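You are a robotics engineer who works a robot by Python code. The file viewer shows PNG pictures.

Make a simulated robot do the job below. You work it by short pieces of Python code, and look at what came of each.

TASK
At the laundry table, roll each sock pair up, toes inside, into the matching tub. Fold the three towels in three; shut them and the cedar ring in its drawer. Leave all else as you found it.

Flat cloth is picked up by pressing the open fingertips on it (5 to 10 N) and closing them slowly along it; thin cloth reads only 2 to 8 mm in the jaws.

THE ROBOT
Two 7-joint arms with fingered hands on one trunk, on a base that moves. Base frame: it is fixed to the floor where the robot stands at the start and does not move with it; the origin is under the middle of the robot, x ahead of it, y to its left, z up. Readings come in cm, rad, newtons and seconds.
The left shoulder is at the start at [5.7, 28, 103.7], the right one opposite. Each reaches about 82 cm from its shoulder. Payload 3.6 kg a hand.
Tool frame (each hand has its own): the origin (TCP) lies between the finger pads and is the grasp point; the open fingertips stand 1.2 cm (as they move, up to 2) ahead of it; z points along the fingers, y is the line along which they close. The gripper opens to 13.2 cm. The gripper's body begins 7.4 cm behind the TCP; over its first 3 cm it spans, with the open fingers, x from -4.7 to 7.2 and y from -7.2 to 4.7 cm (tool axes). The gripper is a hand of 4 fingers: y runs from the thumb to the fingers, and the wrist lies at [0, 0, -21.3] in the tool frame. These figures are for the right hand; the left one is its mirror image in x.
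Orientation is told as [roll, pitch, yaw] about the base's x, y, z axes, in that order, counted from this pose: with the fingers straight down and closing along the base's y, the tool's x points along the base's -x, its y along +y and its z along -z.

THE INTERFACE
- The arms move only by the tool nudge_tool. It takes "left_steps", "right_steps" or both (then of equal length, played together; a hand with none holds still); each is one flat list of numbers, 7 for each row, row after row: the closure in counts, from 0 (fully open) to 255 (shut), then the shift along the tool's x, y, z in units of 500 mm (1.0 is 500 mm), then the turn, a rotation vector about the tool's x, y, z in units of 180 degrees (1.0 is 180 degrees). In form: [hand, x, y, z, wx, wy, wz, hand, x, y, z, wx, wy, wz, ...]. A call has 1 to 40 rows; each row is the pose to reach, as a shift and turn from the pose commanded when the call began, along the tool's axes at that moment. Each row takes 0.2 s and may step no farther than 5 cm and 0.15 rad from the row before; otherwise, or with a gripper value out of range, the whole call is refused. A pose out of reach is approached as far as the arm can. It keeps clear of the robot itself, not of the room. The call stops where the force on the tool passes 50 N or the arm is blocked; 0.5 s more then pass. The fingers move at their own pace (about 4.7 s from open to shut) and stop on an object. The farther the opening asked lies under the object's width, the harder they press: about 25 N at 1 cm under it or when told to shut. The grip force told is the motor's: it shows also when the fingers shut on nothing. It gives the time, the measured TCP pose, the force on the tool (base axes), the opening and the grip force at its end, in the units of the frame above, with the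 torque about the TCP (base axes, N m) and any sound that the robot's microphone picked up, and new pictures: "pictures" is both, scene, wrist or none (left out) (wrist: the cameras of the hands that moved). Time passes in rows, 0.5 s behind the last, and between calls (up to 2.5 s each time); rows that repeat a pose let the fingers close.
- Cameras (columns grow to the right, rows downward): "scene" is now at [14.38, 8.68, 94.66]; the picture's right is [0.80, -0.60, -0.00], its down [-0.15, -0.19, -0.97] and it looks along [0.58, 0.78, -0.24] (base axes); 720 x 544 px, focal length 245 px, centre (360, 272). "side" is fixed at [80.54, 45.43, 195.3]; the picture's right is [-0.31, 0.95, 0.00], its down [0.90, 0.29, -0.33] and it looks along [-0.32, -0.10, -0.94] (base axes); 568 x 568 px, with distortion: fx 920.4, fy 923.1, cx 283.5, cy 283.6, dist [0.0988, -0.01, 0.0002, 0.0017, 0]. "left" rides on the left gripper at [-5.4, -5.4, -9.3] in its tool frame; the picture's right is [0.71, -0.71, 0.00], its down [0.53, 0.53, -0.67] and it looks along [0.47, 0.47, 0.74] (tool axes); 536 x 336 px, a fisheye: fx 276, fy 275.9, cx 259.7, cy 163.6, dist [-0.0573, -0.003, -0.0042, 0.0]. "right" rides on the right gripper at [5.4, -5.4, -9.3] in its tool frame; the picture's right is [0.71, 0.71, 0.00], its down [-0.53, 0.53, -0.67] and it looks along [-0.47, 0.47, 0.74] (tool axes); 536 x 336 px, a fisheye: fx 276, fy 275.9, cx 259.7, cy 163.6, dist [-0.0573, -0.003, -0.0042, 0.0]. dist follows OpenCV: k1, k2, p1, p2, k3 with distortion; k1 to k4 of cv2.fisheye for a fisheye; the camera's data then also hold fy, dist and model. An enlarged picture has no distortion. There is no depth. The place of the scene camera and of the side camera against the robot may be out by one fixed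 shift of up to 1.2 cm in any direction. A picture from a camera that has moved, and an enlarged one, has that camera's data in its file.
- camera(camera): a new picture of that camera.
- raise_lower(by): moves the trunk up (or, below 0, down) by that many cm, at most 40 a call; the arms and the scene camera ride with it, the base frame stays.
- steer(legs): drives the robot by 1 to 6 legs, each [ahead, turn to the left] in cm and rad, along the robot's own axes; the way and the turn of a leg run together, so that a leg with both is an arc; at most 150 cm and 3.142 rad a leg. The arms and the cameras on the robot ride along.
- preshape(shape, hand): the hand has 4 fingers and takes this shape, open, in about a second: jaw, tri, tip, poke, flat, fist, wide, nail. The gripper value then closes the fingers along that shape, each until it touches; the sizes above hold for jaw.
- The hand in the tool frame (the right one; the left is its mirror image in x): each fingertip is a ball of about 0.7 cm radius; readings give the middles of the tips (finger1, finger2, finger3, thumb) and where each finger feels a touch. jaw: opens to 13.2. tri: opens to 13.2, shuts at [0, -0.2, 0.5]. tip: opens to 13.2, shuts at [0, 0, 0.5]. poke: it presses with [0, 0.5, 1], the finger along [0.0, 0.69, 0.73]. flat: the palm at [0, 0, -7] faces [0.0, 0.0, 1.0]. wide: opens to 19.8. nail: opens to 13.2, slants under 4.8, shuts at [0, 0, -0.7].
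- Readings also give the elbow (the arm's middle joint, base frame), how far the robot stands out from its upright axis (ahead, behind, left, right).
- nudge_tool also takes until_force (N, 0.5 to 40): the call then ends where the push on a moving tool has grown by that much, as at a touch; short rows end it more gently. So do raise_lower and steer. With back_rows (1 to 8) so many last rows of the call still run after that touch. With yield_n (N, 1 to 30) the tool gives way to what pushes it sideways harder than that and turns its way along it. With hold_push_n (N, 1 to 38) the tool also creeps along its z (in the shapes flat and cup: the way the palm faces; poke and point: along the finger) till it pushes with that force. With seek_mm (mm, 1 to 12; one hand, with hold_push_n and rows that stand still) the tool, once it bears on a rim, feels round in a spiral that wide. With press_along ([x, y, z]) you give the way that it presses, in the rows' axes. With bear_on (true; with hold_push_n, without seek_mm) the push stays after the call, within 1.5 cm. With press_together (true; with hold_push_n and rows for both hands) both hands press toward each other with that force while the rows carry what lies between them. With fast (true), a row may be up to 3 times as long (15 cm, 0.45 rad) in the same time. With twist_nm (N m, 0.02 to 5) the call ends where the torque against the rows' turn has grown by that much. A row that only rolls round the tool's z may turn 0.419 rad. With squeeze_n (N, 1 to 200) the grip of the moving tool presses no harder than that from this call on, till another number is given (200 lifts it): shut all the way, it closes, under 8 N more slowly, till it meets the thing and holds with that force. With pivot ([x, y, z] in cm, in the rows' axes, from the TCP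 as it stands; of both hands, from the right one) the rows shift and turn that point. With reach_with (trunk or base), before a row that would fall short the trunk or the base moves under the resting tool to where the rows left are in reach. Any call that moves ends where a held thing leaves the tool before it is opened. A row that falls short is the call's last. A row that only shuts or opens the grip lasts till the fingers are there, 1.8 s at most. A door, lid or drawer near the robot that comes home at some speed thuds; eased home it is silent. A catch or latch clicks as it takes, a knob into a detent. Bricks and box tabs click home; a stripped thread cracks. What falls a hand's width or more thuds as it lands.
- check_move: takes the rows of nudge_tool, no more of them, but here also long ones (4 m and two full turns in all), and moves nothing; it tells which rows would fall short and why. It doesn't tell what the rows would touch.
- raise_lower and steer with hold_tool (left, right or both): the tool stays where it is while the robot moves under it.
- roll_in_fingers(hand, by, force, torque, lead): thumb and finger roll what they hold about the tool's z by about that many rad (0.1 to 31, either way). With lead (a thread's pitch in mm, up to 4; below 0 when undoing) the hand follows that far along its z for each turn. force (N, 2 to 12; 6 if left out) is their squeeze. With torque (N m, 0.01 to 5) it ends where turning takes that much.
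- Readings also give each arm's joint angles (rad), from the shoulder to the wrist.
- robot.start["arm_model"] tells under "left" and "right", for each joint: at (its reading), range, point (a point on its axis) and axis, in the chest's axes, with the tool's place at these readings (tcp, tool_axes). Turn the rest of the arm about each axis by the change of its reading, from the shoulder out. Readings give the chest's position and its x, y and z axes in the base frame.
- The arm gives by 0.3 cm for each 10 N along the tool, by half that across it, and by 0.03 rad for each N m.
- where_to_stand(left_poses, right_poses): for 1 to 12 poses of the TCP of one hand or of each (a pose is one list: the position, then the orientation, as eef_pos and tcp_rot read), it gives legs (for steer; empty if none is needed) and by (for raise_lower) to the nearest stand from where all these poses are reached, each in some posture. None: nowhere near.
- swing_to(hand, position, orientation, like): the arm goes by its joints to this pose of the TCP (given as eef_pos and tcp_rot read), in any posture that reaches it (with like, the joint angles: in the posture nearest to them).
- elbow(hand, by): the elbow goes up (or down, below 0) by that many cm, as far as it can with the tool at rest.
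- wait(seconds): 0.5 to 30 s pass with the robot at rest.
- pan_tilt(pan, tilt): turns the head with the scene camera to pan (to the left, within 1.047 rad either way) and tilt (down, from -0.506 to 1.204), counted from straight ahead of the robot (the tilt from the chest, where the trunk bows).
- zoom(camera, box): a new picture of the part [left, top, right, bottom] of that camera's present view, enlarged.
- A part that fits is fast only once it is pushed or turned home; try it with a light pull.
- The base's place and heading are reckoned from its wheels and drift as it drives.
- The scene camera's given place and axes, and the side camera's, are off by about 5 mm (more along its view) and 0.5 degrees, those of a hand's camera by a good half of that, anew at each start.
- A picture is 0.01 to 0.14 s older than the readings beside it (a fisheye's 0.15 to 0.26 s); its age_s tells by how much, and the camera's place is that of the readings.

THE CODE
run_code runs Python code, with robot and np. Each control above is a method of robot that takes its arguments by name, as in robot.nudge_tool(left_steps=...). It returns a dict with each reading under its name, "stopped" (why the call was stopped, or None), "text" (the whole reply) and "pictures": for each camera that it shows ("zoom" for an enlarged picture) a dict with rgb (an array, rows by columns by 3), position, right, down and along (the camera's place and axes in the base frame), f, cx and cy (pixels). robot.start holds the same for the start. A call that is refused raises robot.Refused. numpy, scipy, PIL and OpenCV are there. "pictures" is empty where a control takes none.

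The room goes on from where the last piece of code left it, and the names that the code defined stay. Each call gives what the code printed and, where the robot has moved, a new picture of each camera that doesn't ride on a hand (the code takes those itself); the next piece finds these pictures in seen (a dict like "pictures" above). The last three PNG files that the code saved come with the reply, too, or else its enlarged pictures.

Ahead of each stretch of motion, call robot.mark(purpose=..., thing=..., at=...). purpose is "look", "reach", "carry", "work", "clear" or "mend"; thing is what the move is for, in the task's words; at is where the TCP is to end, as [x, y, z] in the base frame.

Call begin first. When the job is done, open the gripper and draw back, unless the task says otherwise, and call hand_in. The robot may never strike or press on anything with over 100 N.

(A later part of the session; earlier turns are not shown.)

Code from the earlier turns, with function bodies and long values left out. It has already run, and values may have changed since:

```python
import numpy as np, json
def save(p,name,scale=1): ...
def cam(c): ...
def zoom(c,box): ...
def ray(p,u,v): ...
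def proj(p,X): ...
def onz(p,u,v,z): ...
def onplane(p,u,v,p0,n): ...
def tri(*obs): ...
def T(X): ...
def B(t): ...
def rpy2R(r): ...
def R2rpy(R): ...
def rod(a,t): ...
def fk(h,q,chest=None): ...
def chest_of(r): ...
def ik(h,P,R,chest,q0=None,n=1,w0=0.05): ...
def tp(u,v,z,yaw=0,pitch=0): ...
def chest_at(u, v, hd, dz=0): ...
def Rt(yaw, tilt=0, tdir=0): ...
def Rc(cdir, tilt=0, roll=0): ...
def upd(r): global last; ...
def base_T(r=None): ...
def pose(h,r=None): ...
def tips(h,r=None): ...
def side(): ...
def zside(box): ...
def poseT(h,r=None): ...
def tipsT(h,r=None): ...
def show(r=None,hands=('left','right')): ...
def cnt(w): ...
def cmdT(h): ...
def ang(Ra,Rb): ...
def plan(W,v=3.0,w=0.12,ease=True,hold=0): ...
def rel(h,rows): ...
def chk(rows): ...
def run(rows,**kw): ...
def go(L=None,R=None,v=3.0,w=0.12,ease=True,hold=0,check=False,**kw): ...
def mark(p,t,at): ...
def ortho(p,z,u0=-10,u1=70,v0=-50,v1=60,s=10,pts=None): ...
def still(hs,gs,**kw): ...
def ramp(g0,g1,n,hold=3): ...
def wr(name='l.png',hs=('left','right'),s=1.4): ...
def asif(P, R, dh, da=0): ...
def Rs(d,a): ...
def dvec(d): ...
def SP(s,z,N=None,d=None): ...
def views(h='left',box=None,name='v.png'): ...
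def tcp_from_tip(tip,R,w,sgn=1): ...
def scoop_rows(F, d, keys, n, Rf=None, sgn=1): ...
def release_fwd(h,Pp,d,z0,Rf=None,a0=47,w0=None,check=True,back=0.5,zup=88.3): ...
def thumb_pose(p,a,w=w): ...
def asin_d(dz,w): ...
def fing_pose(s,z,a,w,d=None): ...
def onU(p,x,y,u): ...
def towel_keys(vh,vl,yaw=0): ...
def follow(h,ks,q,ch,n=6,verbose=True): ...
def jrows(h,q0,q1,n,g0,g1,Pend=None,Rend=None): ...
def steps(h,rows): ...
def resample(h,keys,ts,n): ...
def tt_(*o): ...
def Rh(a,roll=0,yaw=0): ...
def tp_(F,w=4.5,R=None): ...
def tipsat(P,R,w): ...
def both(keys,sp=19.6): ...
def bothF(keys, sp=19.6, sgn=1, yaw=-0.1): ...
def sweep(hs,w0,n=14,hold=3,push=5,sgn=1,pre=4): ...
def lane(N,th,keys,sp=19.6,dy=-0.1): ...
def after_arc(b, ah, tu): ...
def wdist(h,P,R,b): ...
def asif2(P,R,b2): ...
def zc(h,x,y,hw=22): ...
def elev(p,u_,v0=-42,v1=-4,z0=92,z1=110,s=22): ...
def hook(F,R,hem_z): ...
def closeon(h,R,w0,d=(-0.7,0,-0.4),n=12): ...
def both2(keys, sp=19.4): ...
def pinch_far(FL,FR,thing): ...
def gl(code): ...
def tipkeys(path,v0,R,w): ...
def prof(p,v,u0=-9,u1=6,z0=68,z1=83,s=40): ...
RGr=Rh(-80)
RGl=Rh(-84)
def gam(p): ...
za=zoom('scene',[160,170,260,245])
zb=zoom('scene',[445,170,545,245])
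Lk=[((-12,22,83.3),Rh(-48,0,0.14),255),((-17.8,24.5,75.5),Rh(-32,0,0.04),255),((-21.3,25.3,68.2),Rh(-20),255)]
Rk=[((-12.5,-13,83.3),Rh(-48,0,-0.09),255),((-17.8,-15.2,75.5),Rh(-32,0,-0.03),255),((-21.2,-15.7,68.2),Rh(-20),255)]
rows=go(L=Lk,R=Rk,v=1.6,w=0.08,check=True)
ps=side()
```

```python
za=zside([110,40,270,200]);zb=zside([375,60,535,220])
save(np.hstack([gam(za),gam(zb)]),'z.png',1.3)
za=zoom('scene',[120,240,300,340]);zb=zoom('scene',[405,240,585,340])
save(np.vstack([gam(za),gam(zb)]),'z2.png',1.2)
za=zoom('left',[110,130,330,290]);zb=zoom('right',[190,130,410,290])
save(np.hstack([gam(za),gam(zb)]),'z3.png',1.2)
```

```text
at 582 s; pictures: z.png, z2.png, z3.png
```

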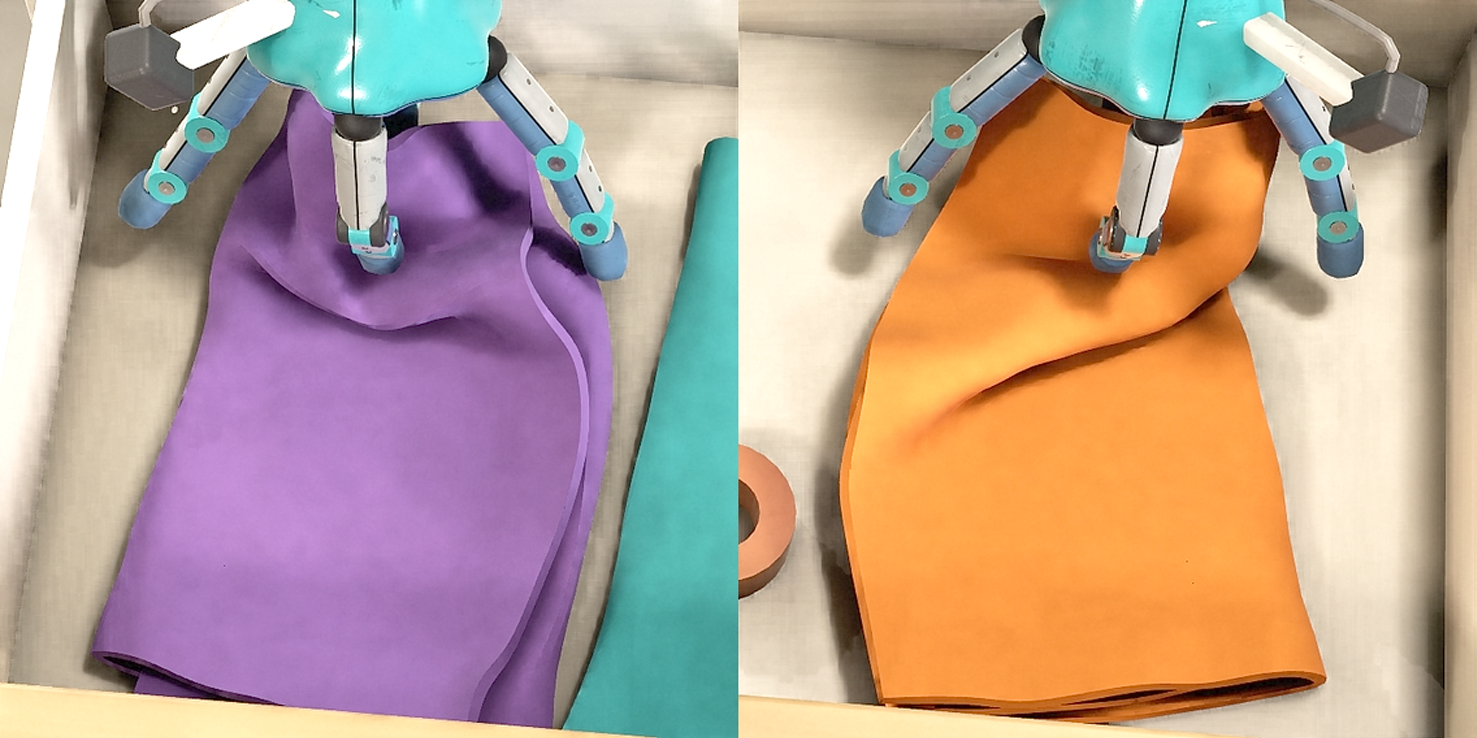

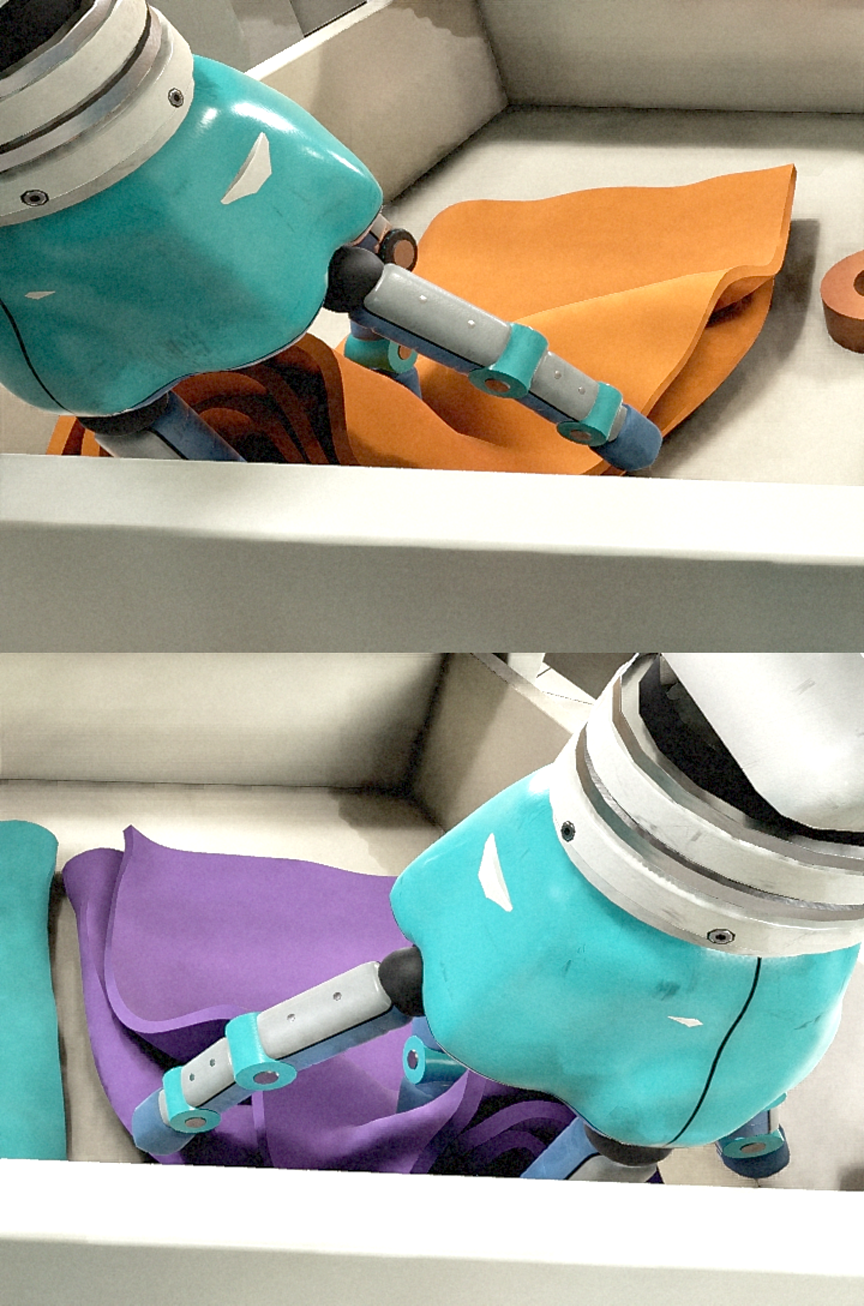

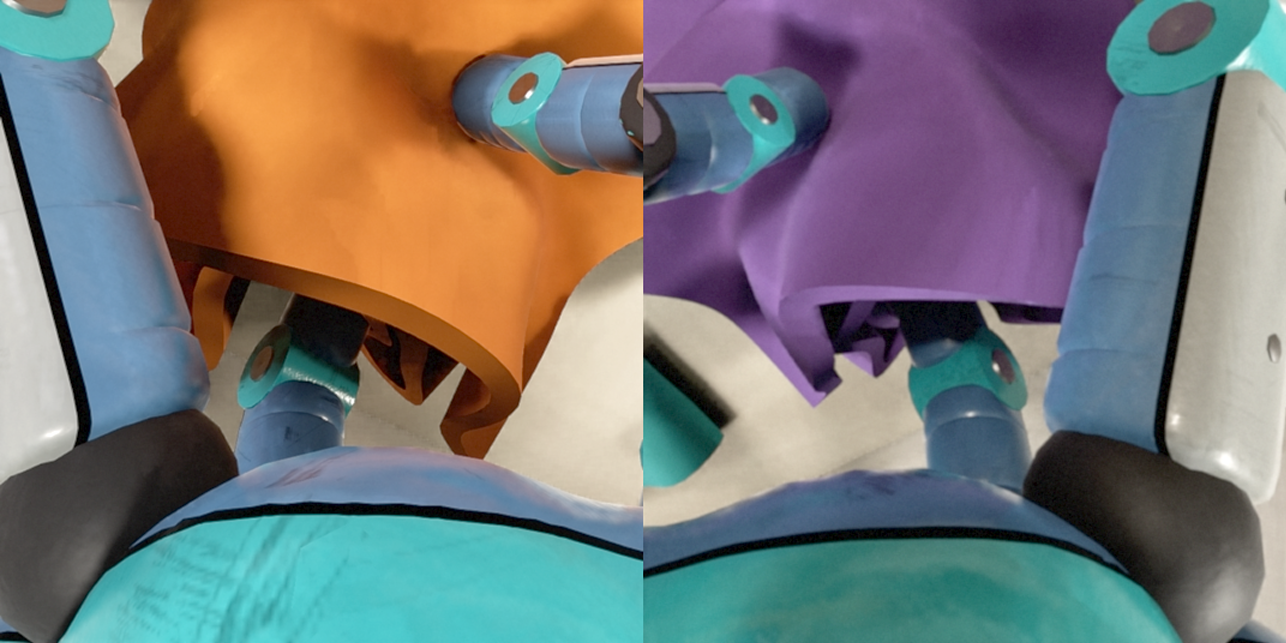

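```python
Lk=[((-22.3,21.3,68.5),Rh(-17),255)]
Rk=[((-22.3,-12.9,68.9),Rh(-17),255)]
rows=go(L=Lk,R=Rk,v=0.7,check=True)
assert chk(rows).startswith('every')
mark('mend','purple and orange towels',Rk[-1][0])
r=run(rows,until_force=6)
show()
def look3():
    za=zside([110,40,270,200]);zb=zside([365,60,525,220])
    save(np.hstack([za['rgb'],zb['rgb']]),'z.png',1.2)
    save(np.hstack([cam('left')['rgb'],cam('right')['rgb']]),'r.png',1.4)
look3()
za=zoom('left',[110,130,330,290]);zb=zoom('right',[190,130,410,290])
save(np.hstack([gam(za),gam(zb)]),'z3.png',1.0)
```

```text
7 rows: every row is in reach
left fingertips at the last pose, as now bent (base frame): [[1.7, 52.0, 68.0], [2.4, 44.4, 67.7], [5.2, 37.2, 68.1], [4.1, 44.8, 68.5]]
right fingertips at the last pose, as now bent (base frame): [[12.9, 3.2, 68.7], [10.1, 11.1, 68.0], [9.4, 18.6, 68.4], [11.6, 11.5, 68.7]]
t 584.0 stopped: None
  left T [-22.27  21.3   68.46] z [ 0.3  -0.   -0.95] y [-0.95 -0.   -0.3 ] F [ 0.24  0.15 -1.  ] open 1.36 ff 12.0 q [ 1.66  0.89 -2.05  2.05  0.96 -0.88 -1.36]
  right T [-22.28 -12.88  68.87] z [ 0.3  -0.   -0.95] y [-0.95 -0.   -0.3 ] F [ 0.21 -0.87  0.4 ] open 0.64 ff 11.7 q [ 1.35  0.76 -1.58  1.98  0.95 -1.25 -1.5 ]
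   > left joints allow a turn about the tool's z of: [2.094, -5.934]
   > right joints allow a turn about the tool's z of: [5.76, -2.269]
at 584 s; pictures: scene, side, z.png, r.png, z3.png
```

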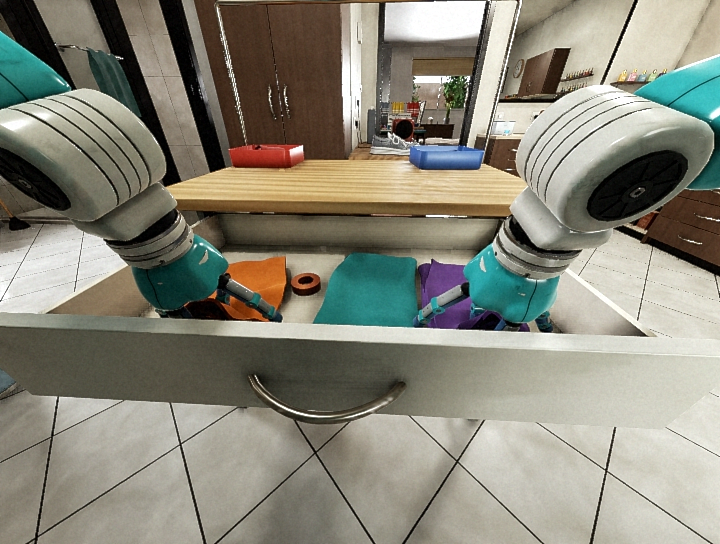

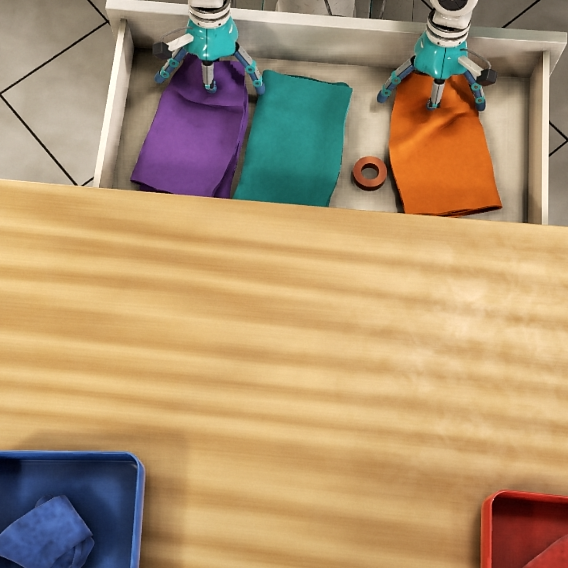

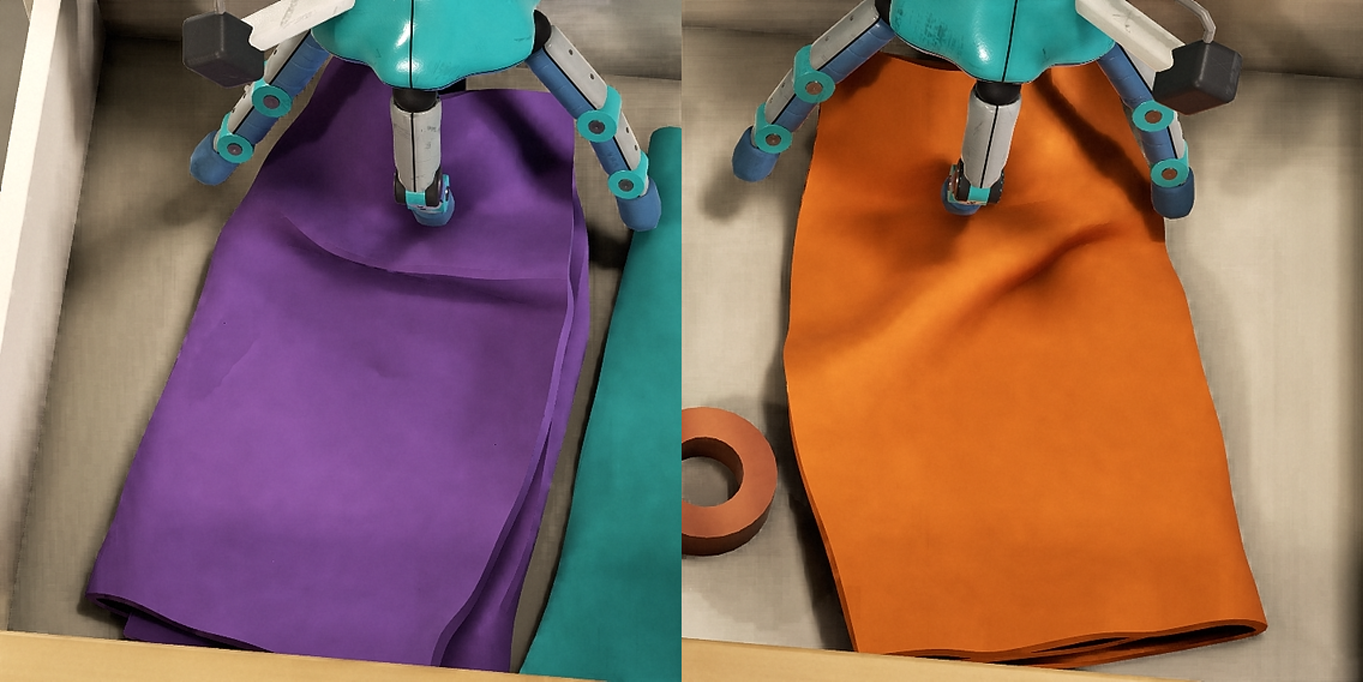

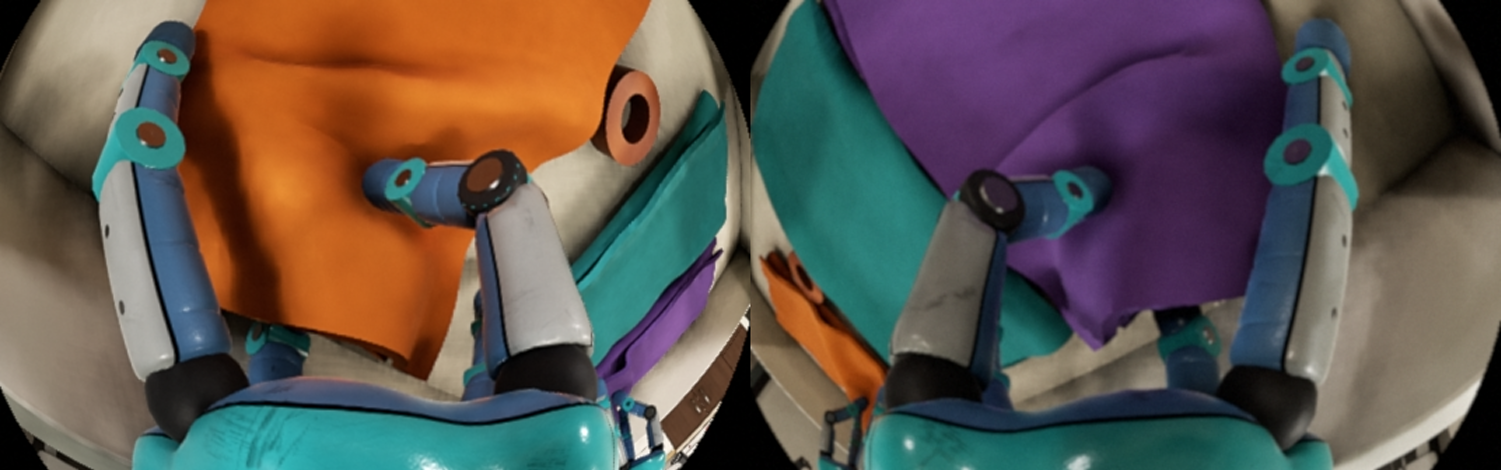

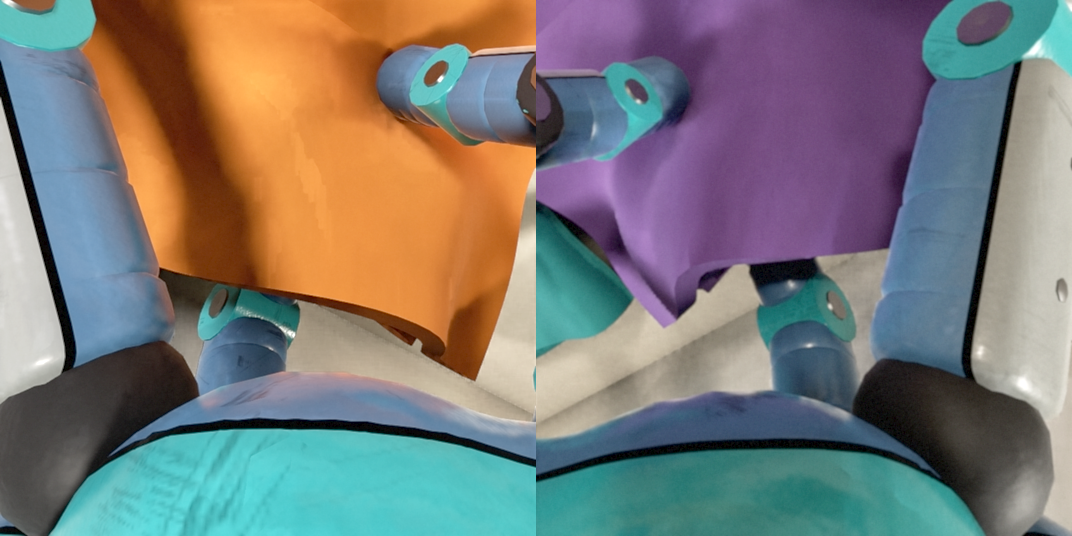

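```python
Lk0=[((-22.3,22.2,67.9),Rh(-17),255)];Rk0=[((-22.3,-13.9,68.0),Rh(-17),255)]
Lk=[((-22.3,22.2,69.2),Rh(-17),cnt(6)),((-22.6,22.2,72),Rh(-4),cnt(8)),((-21.5,22.5,76),Rh(-8),cnt(7))]
Rk=[((-22.3,-13.9,69.3),Rh(-17),cnt(6)),((-22.6,-13.9,72),Rh(-4),cnt(8)),((-21.5,-14.2,76),Rh(-8),cnt(7))]
rows=go(L=Lk0+Lk,R=Rk0+Rk,v=1.0,w=0.08,check=True)
assert chk(rows).startswith('every')
mark('clear','purple and orange towels',Rk[-1][0])
r=run(rows)
show()
look3()
ps=side();save(ortho(ps,66.3,-34,2,-32,42,14),'o.png',1)
```

```text
21 rows: every row is in reach
left fingertips at the last pose, as now bent (base frame): [[2.1, 53.4, 75.6], [2.8, 45.7, 75.4], [5.6, 38.6, 75.6], [4.6, 46.1, 75.9]]
right fingertips at the last pose, as now bent (base frame): [[14.0, 2.1, 75.8], [11.1, 10.0, 75.2], [10.4, 17.5, 75.6], [12.7, 10.3, 75.7]]
t 590.1 stopped: None
  left T [-21.49  22.53  76.  ] z [ 0.13  0.   -0.99] y [-0.99 -0.   -0.13] F [ 0.36  0.22 -0.3 ] open 6.96 ff 0.0 q [ 1.87  0.99 -2.03  2.    1.52 -0.89 -1.79]
  right T [-21.48 -14.22  75.95] z [ 0.13  0.01 -0.99] y [-0.99 -0.   -0.13] F [ 0.13 -0.34  0.  ] open 6.94 ff 0.0 q [ 1.48  0.86 -1.47  1.94  1.35 -1.31 -1.73]
   > left joints allow a turn about the tool's z of: [1.222, -4.712]
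   > right joints allow a turn about the tool's z of: [5.061, -1.222]
at 590 s; pictures: scene, side, z.png, r.png, o.png
```

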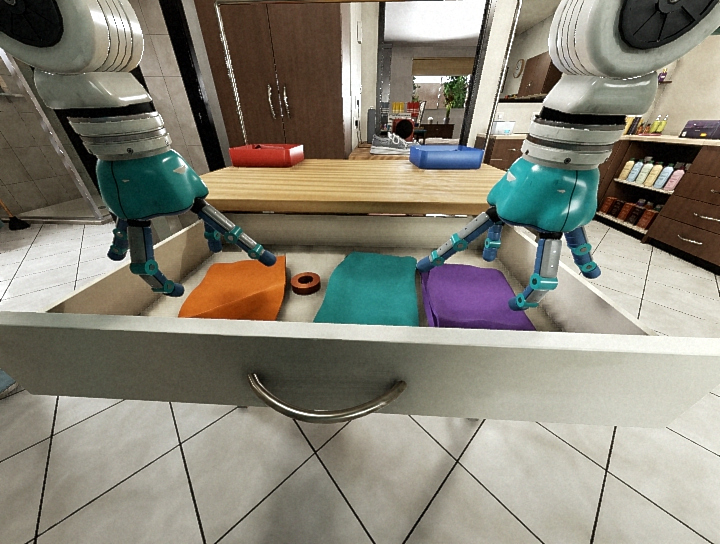

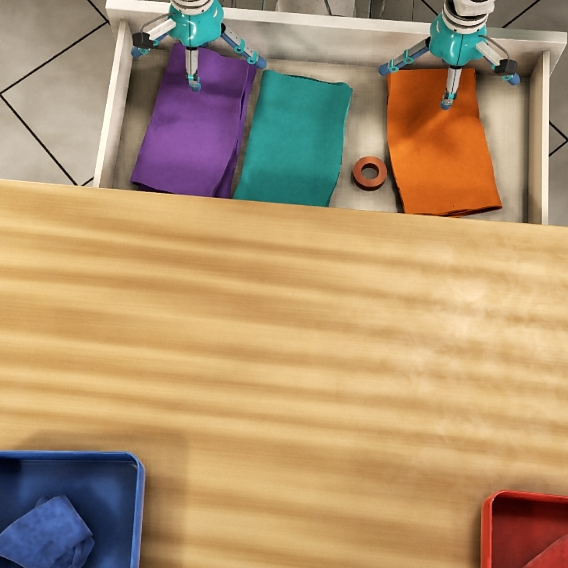

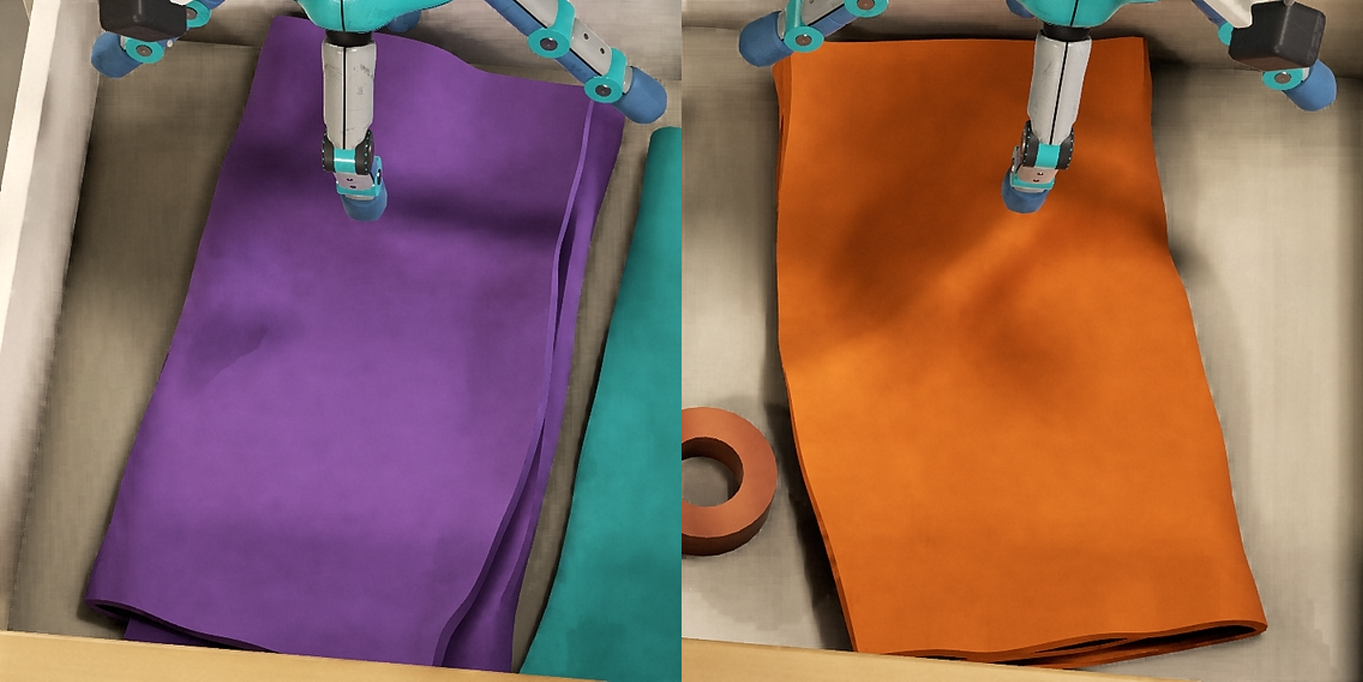

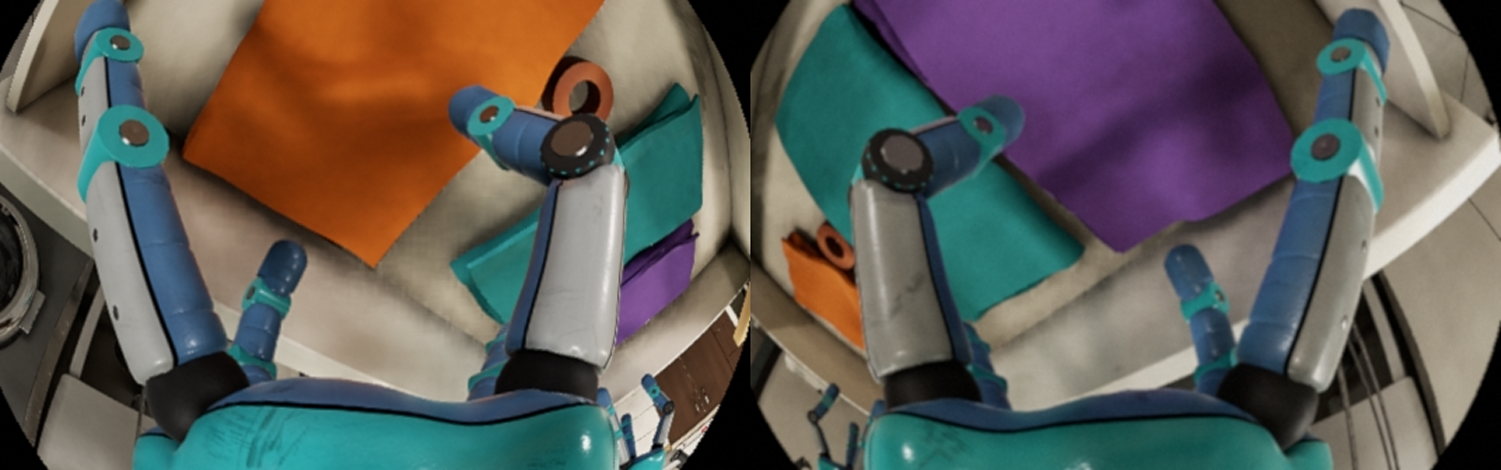

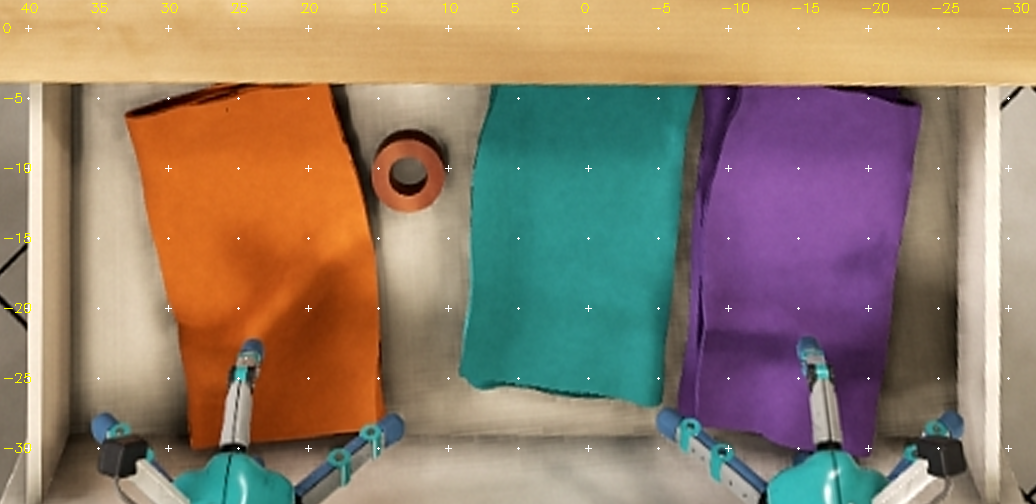

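```python
za=zside([110,30,270,190]);zb=zside([365,50,525,210]);pl=cam('left');pr=cam('right')
za0=zside([110,40,270,200]);zb0=zside([365,60,525,220])
print('purple near R',tt_((za0,275/1.2,15/1.2),(pr,(1292-750)/1.4,172/1.4)))
print('purple near L',tt_((za0,622/1.2,122/1.2),(pr,(1120-750)/1.4,252/1.4)))
print('orange near L',tt_((zb0,(1145-682)/1.2,38/1.2),(pl,183/1.4,158/1.4)))
print('orange near R',tt_((zb0,(785-682)/1.2,48/1.2),(pl,375/1.4,268/1.4)))
zc_=zoom('left',[400,110,536,260]);zd=zoom('right',[0,130,130,270])
save(np.hstack([gam(zc_),gam(zd)]),'z3.png',1.2)
za=zoom('scene',[165,240,325,330]);zb=zoom('scene',[400,240,560,335])
save(np.vstack([za['rgb'],zb['rgb']]),'z2.png',1.2)
```

```text
purple near R (array([-27.7, -19.2,  70.5]), array([0.1, 0.1]))
purple near L (array([-28.2,  -6.5,  65.2]), array([0.43, 0.43]))
orange near L (array([-28.6,  28. ,  68.3]), array([0.11, 0.11]))
orange near R (array([-27.2,  14.8,  68.1]), array([0.01, 0.01]))
at 590 s; pictures: z3.png, z2.png
```

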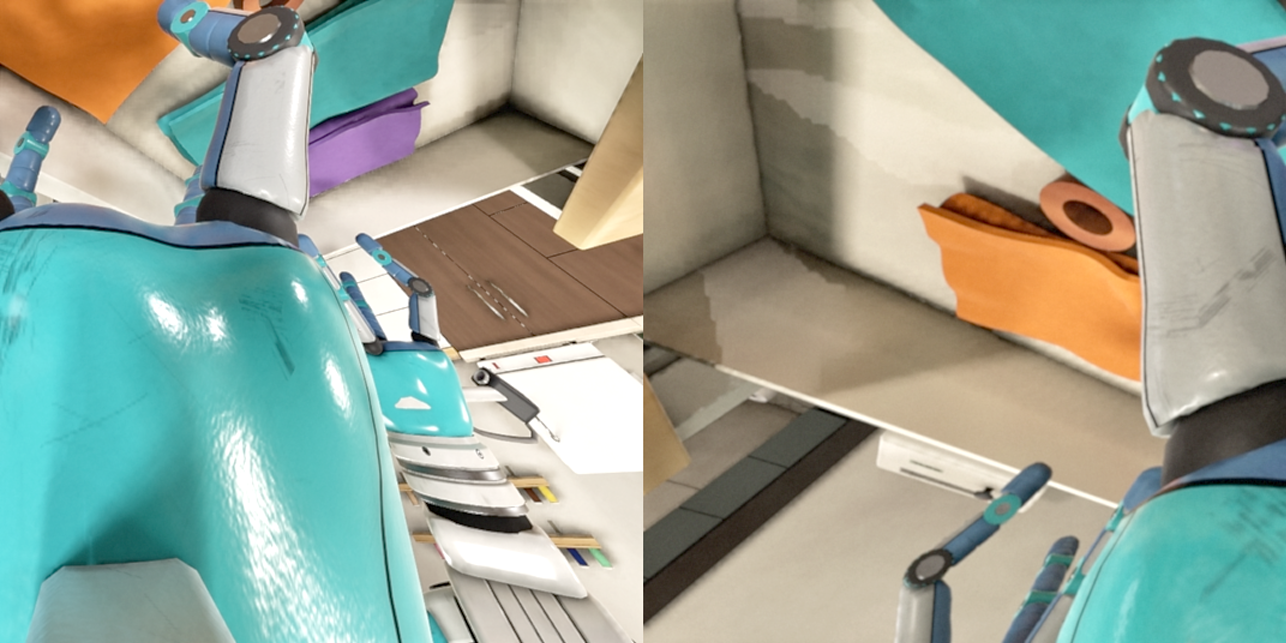

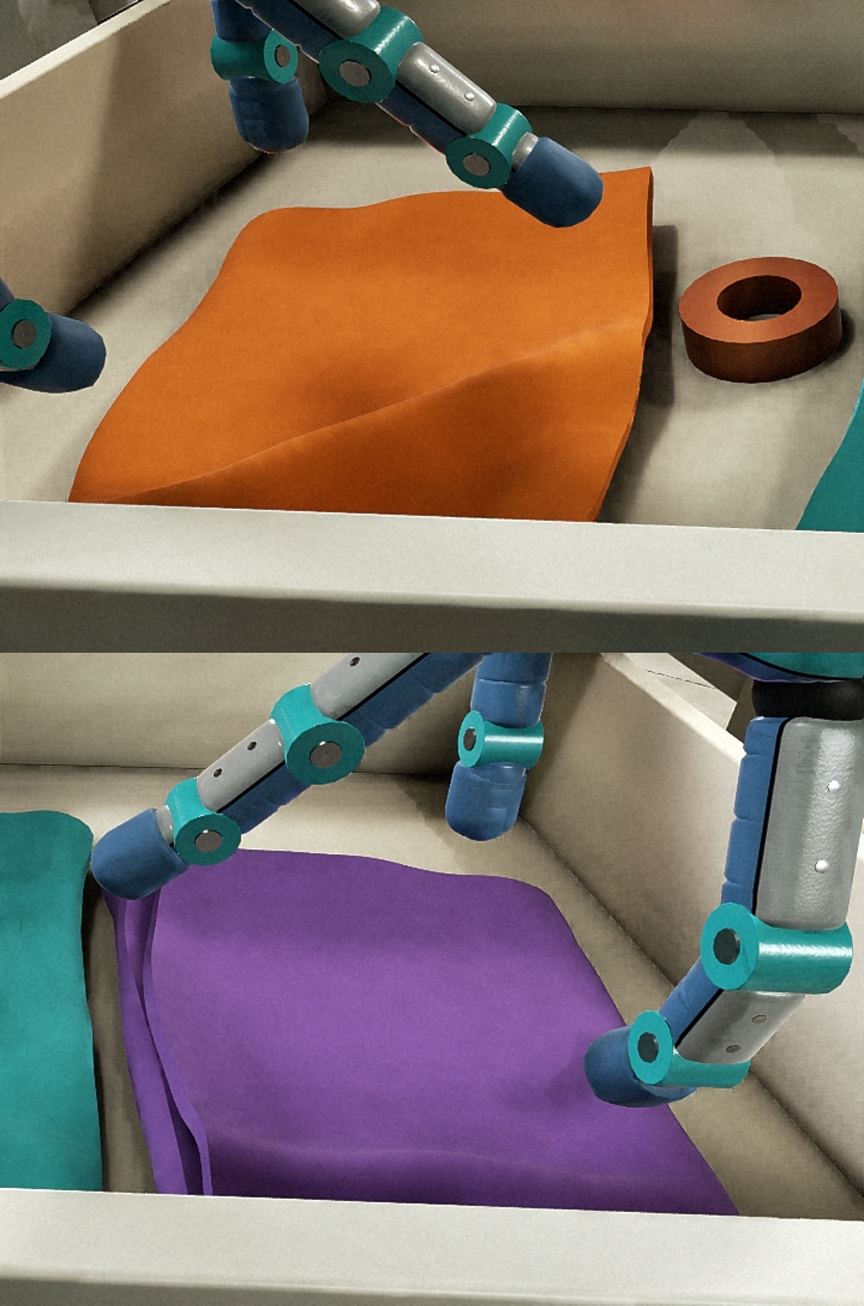

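```python
RS_=Rh(-33);g4=cnt(4)
def tk(tip): return (tcp_from_tip(tip,RS_,4),RS_,g4)
Lk=[tk((-12.5,25.0,70.5)),tk((-10.2,25.2,67.2))];Rk=[tk((-12.5,-15.6,70.5)),tk((-10.2,-15.8,67.2))]
rows=go(L=Lk+[tk((-5.3,26,66.3))],R=Rk+[tk((-5.3,-16,66.3))],v=2.0,check=True)
assert chk(rows).startswith('every')
mark('mend','purple and orange towels',Rk[-1][0])
r=go(L=Lk,R=Rk,v=2.0)
show()
r=still(['left','right'],[g4]*5,hold_push_n=3.0)
show();print(tipsT('right').round(1));print(tipsT('left').round(1))
look3()
```

```text
12 rows: every row is in reach
left fingertips at the last pose, as now bent (base frame): [[18.2, 62.6, 68.8], [17.7, 52.7, 65.5], [22.4, 44.2, 68.8], [24.4, 54.2, 70.1]]
right fingertips at the last pose, as now bent (base frame): [[31.9, 3.3, 68.8], [27.1, 11.8, 65.5], [27.8, 21.4, 68.7], [33.9, 13.3, 70.1]]
t 592.4 stopped: None
  left T [-8.17 25.09 69.05] z [ 0.55 -0.   -0.84] y [-0.84  0.   -0.55] F [ 0.36  0.22 -1.7 ] open 3.98 ff 0.0 q [ 1.6   0.87 -2.02  1.68  0.78 -0.71 -1.45]
  right T [ -8.25 -15.83  69.05] z [ 0.55 -0.   -0.84] y [-0.84  0.   -0.55] F [-0.11 -0.9   0.6 ] open 3.97 ff 0.0 q [ 1.35  0.74 -1.58  1.63  0.75 -1.04 -1.64]
   > left joints allow a turn about the tool's z of: [2.094, -6.109]
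   > right joints allow a turn about the tool's z of: [5.585, -2.094]
t 593.9 stopped: None
  left T [-7.84 25.1  68.52] z [ 0.55 -0.   -0.84] y [-0.84 -0.   -0.55] F [-0.13  0.34 -0.5 ] open 4.06 ff 0.0 q [ 1.59  0.86 -2.02  1.66  0.79 -0.7  -1.45]
  right T [ -8.08 -15.84  68.8 ] z [ 0.55 -0.   -0.84] y [-0.84  0.   -0.55] F [-0.59 -0.79  1.6 ] open 4.1 ff 0.2 q [ 1.34  0.74 -1.58  1.62  0.75 -1.03 -1.64]
   > left joints allow a turn about the tool's z of: [2.094, -6.109]
   > right joints allow a turn about the tool's z of: [5.585, -2.094]
[[ -8.6 -25.4  69.6]
 [-10.1 -15.9  66.9]
 [ -8.5  -6.7  69.3]
 [ -5.6 -15.8  69.8]]
[[-8.2 34.3 69. ]
 [-9.8 25.1 66.7]
 [-8.4 15.5 69.3]
 [-5.3 25.2 69.6]]
at 594 s; pictures: scene, side, z.png, r.png
```

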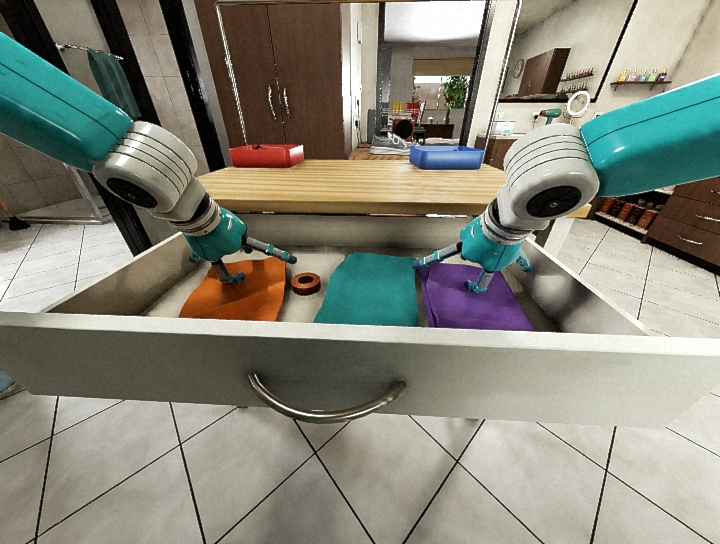

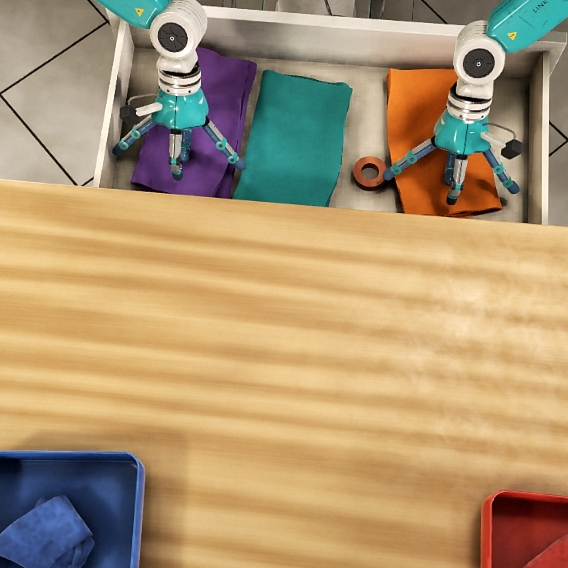

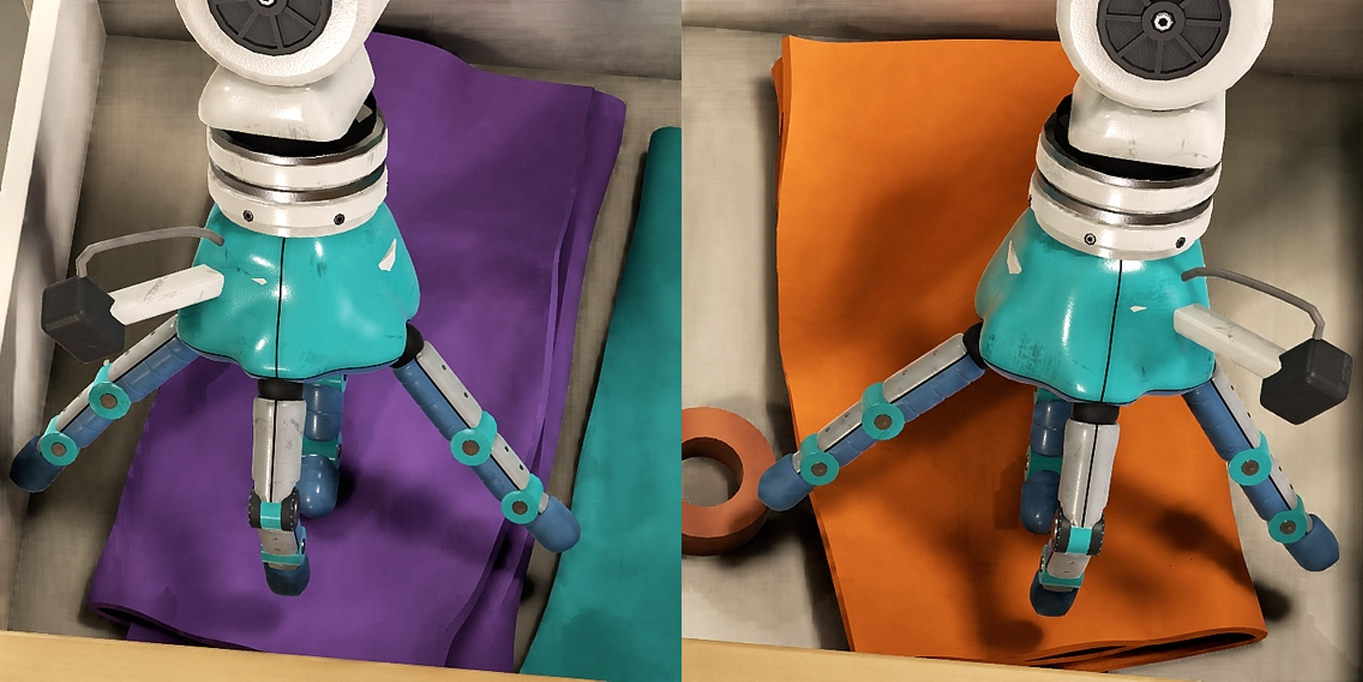

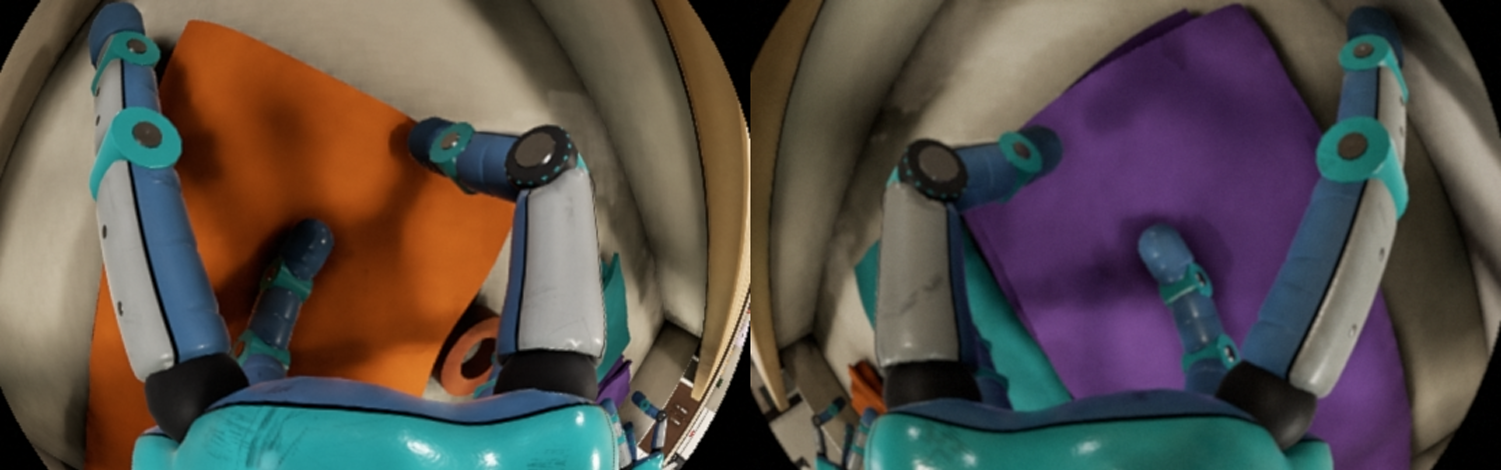

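```python
pL,_=poseT('left');pR,_=poseT('right')
Lk=[(pL+np.array([4.1,0.9,-0.15]),RS_,g4)];Rk=[(pR+np.array([4.2,0.0,-0.15]),RS_,g4)]
rows=go(L=Lk,R=Rk,v=0.5,check=True)
assert chk(rows).startswith('every')
mark('mend','purple and orange towels',Rk[-1][0])
r=run(rows,hold_push_n=3.5)
show();print(tipsT('right').round(1));print(tipsT('left').round(1))
look3()
```

```text
10 rows: every row is in reach
left fingertips at the last pose, as now bent (base frame): [[17.9, 62.3, 68.9], [18.4, 53.0, 66.5], [22.0, 43.9, 69.1], [22.7, 53.9, 69.3]]
right fingertips at the last pose, as now bent (base frame): [[31.3, 3.1, 69.5], [27.7, 12.1, 66.8], [27.2, 21.4, 69.2], [32.0, 13.1, 69.7]]
t 596.5 stopped: None
  left T [-3.84 26.   68.56] z [ 0.55 -0.   -0.84] y [-0.84  0.   -0.55] F [-0.46  0.21  0.  ] open 3.94 ff 0.1 q [ 1.59  0.8  -2.04  1.47  0.95 -0.59 -1.62]
  right T [ -4.12 -15.9   69.1 ] z [ 0.55 -0.   -0.84] y [-0.84  0.   -0.55] F [-0.16 -0.68  0.2 ] open 4.18 ff 0.1 q [ 1.37  0.68 -1.57  1.43  0.84 -0.95 -1.77]
   > left joints allow a turn about the tool's z of: [1.92, -6.283]
   > right joints allow a turn about the tool's z of: [5.934, -1.92]
[[ -4.7 -25.4  69.9]
 [ -6.1 -15.9  67.2]
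 [ -4.5  -6.7  69.6]
 [ -1.6 -15.9  70.1]]
[[-4.2 35.2 69.1]
 [-5.8 26.  66.6]
 [-4.4 16.4 69.4]
 [-1.3 26.1 69.6]]
at 596 s; pictures: scene, side, z.png, r.png
```

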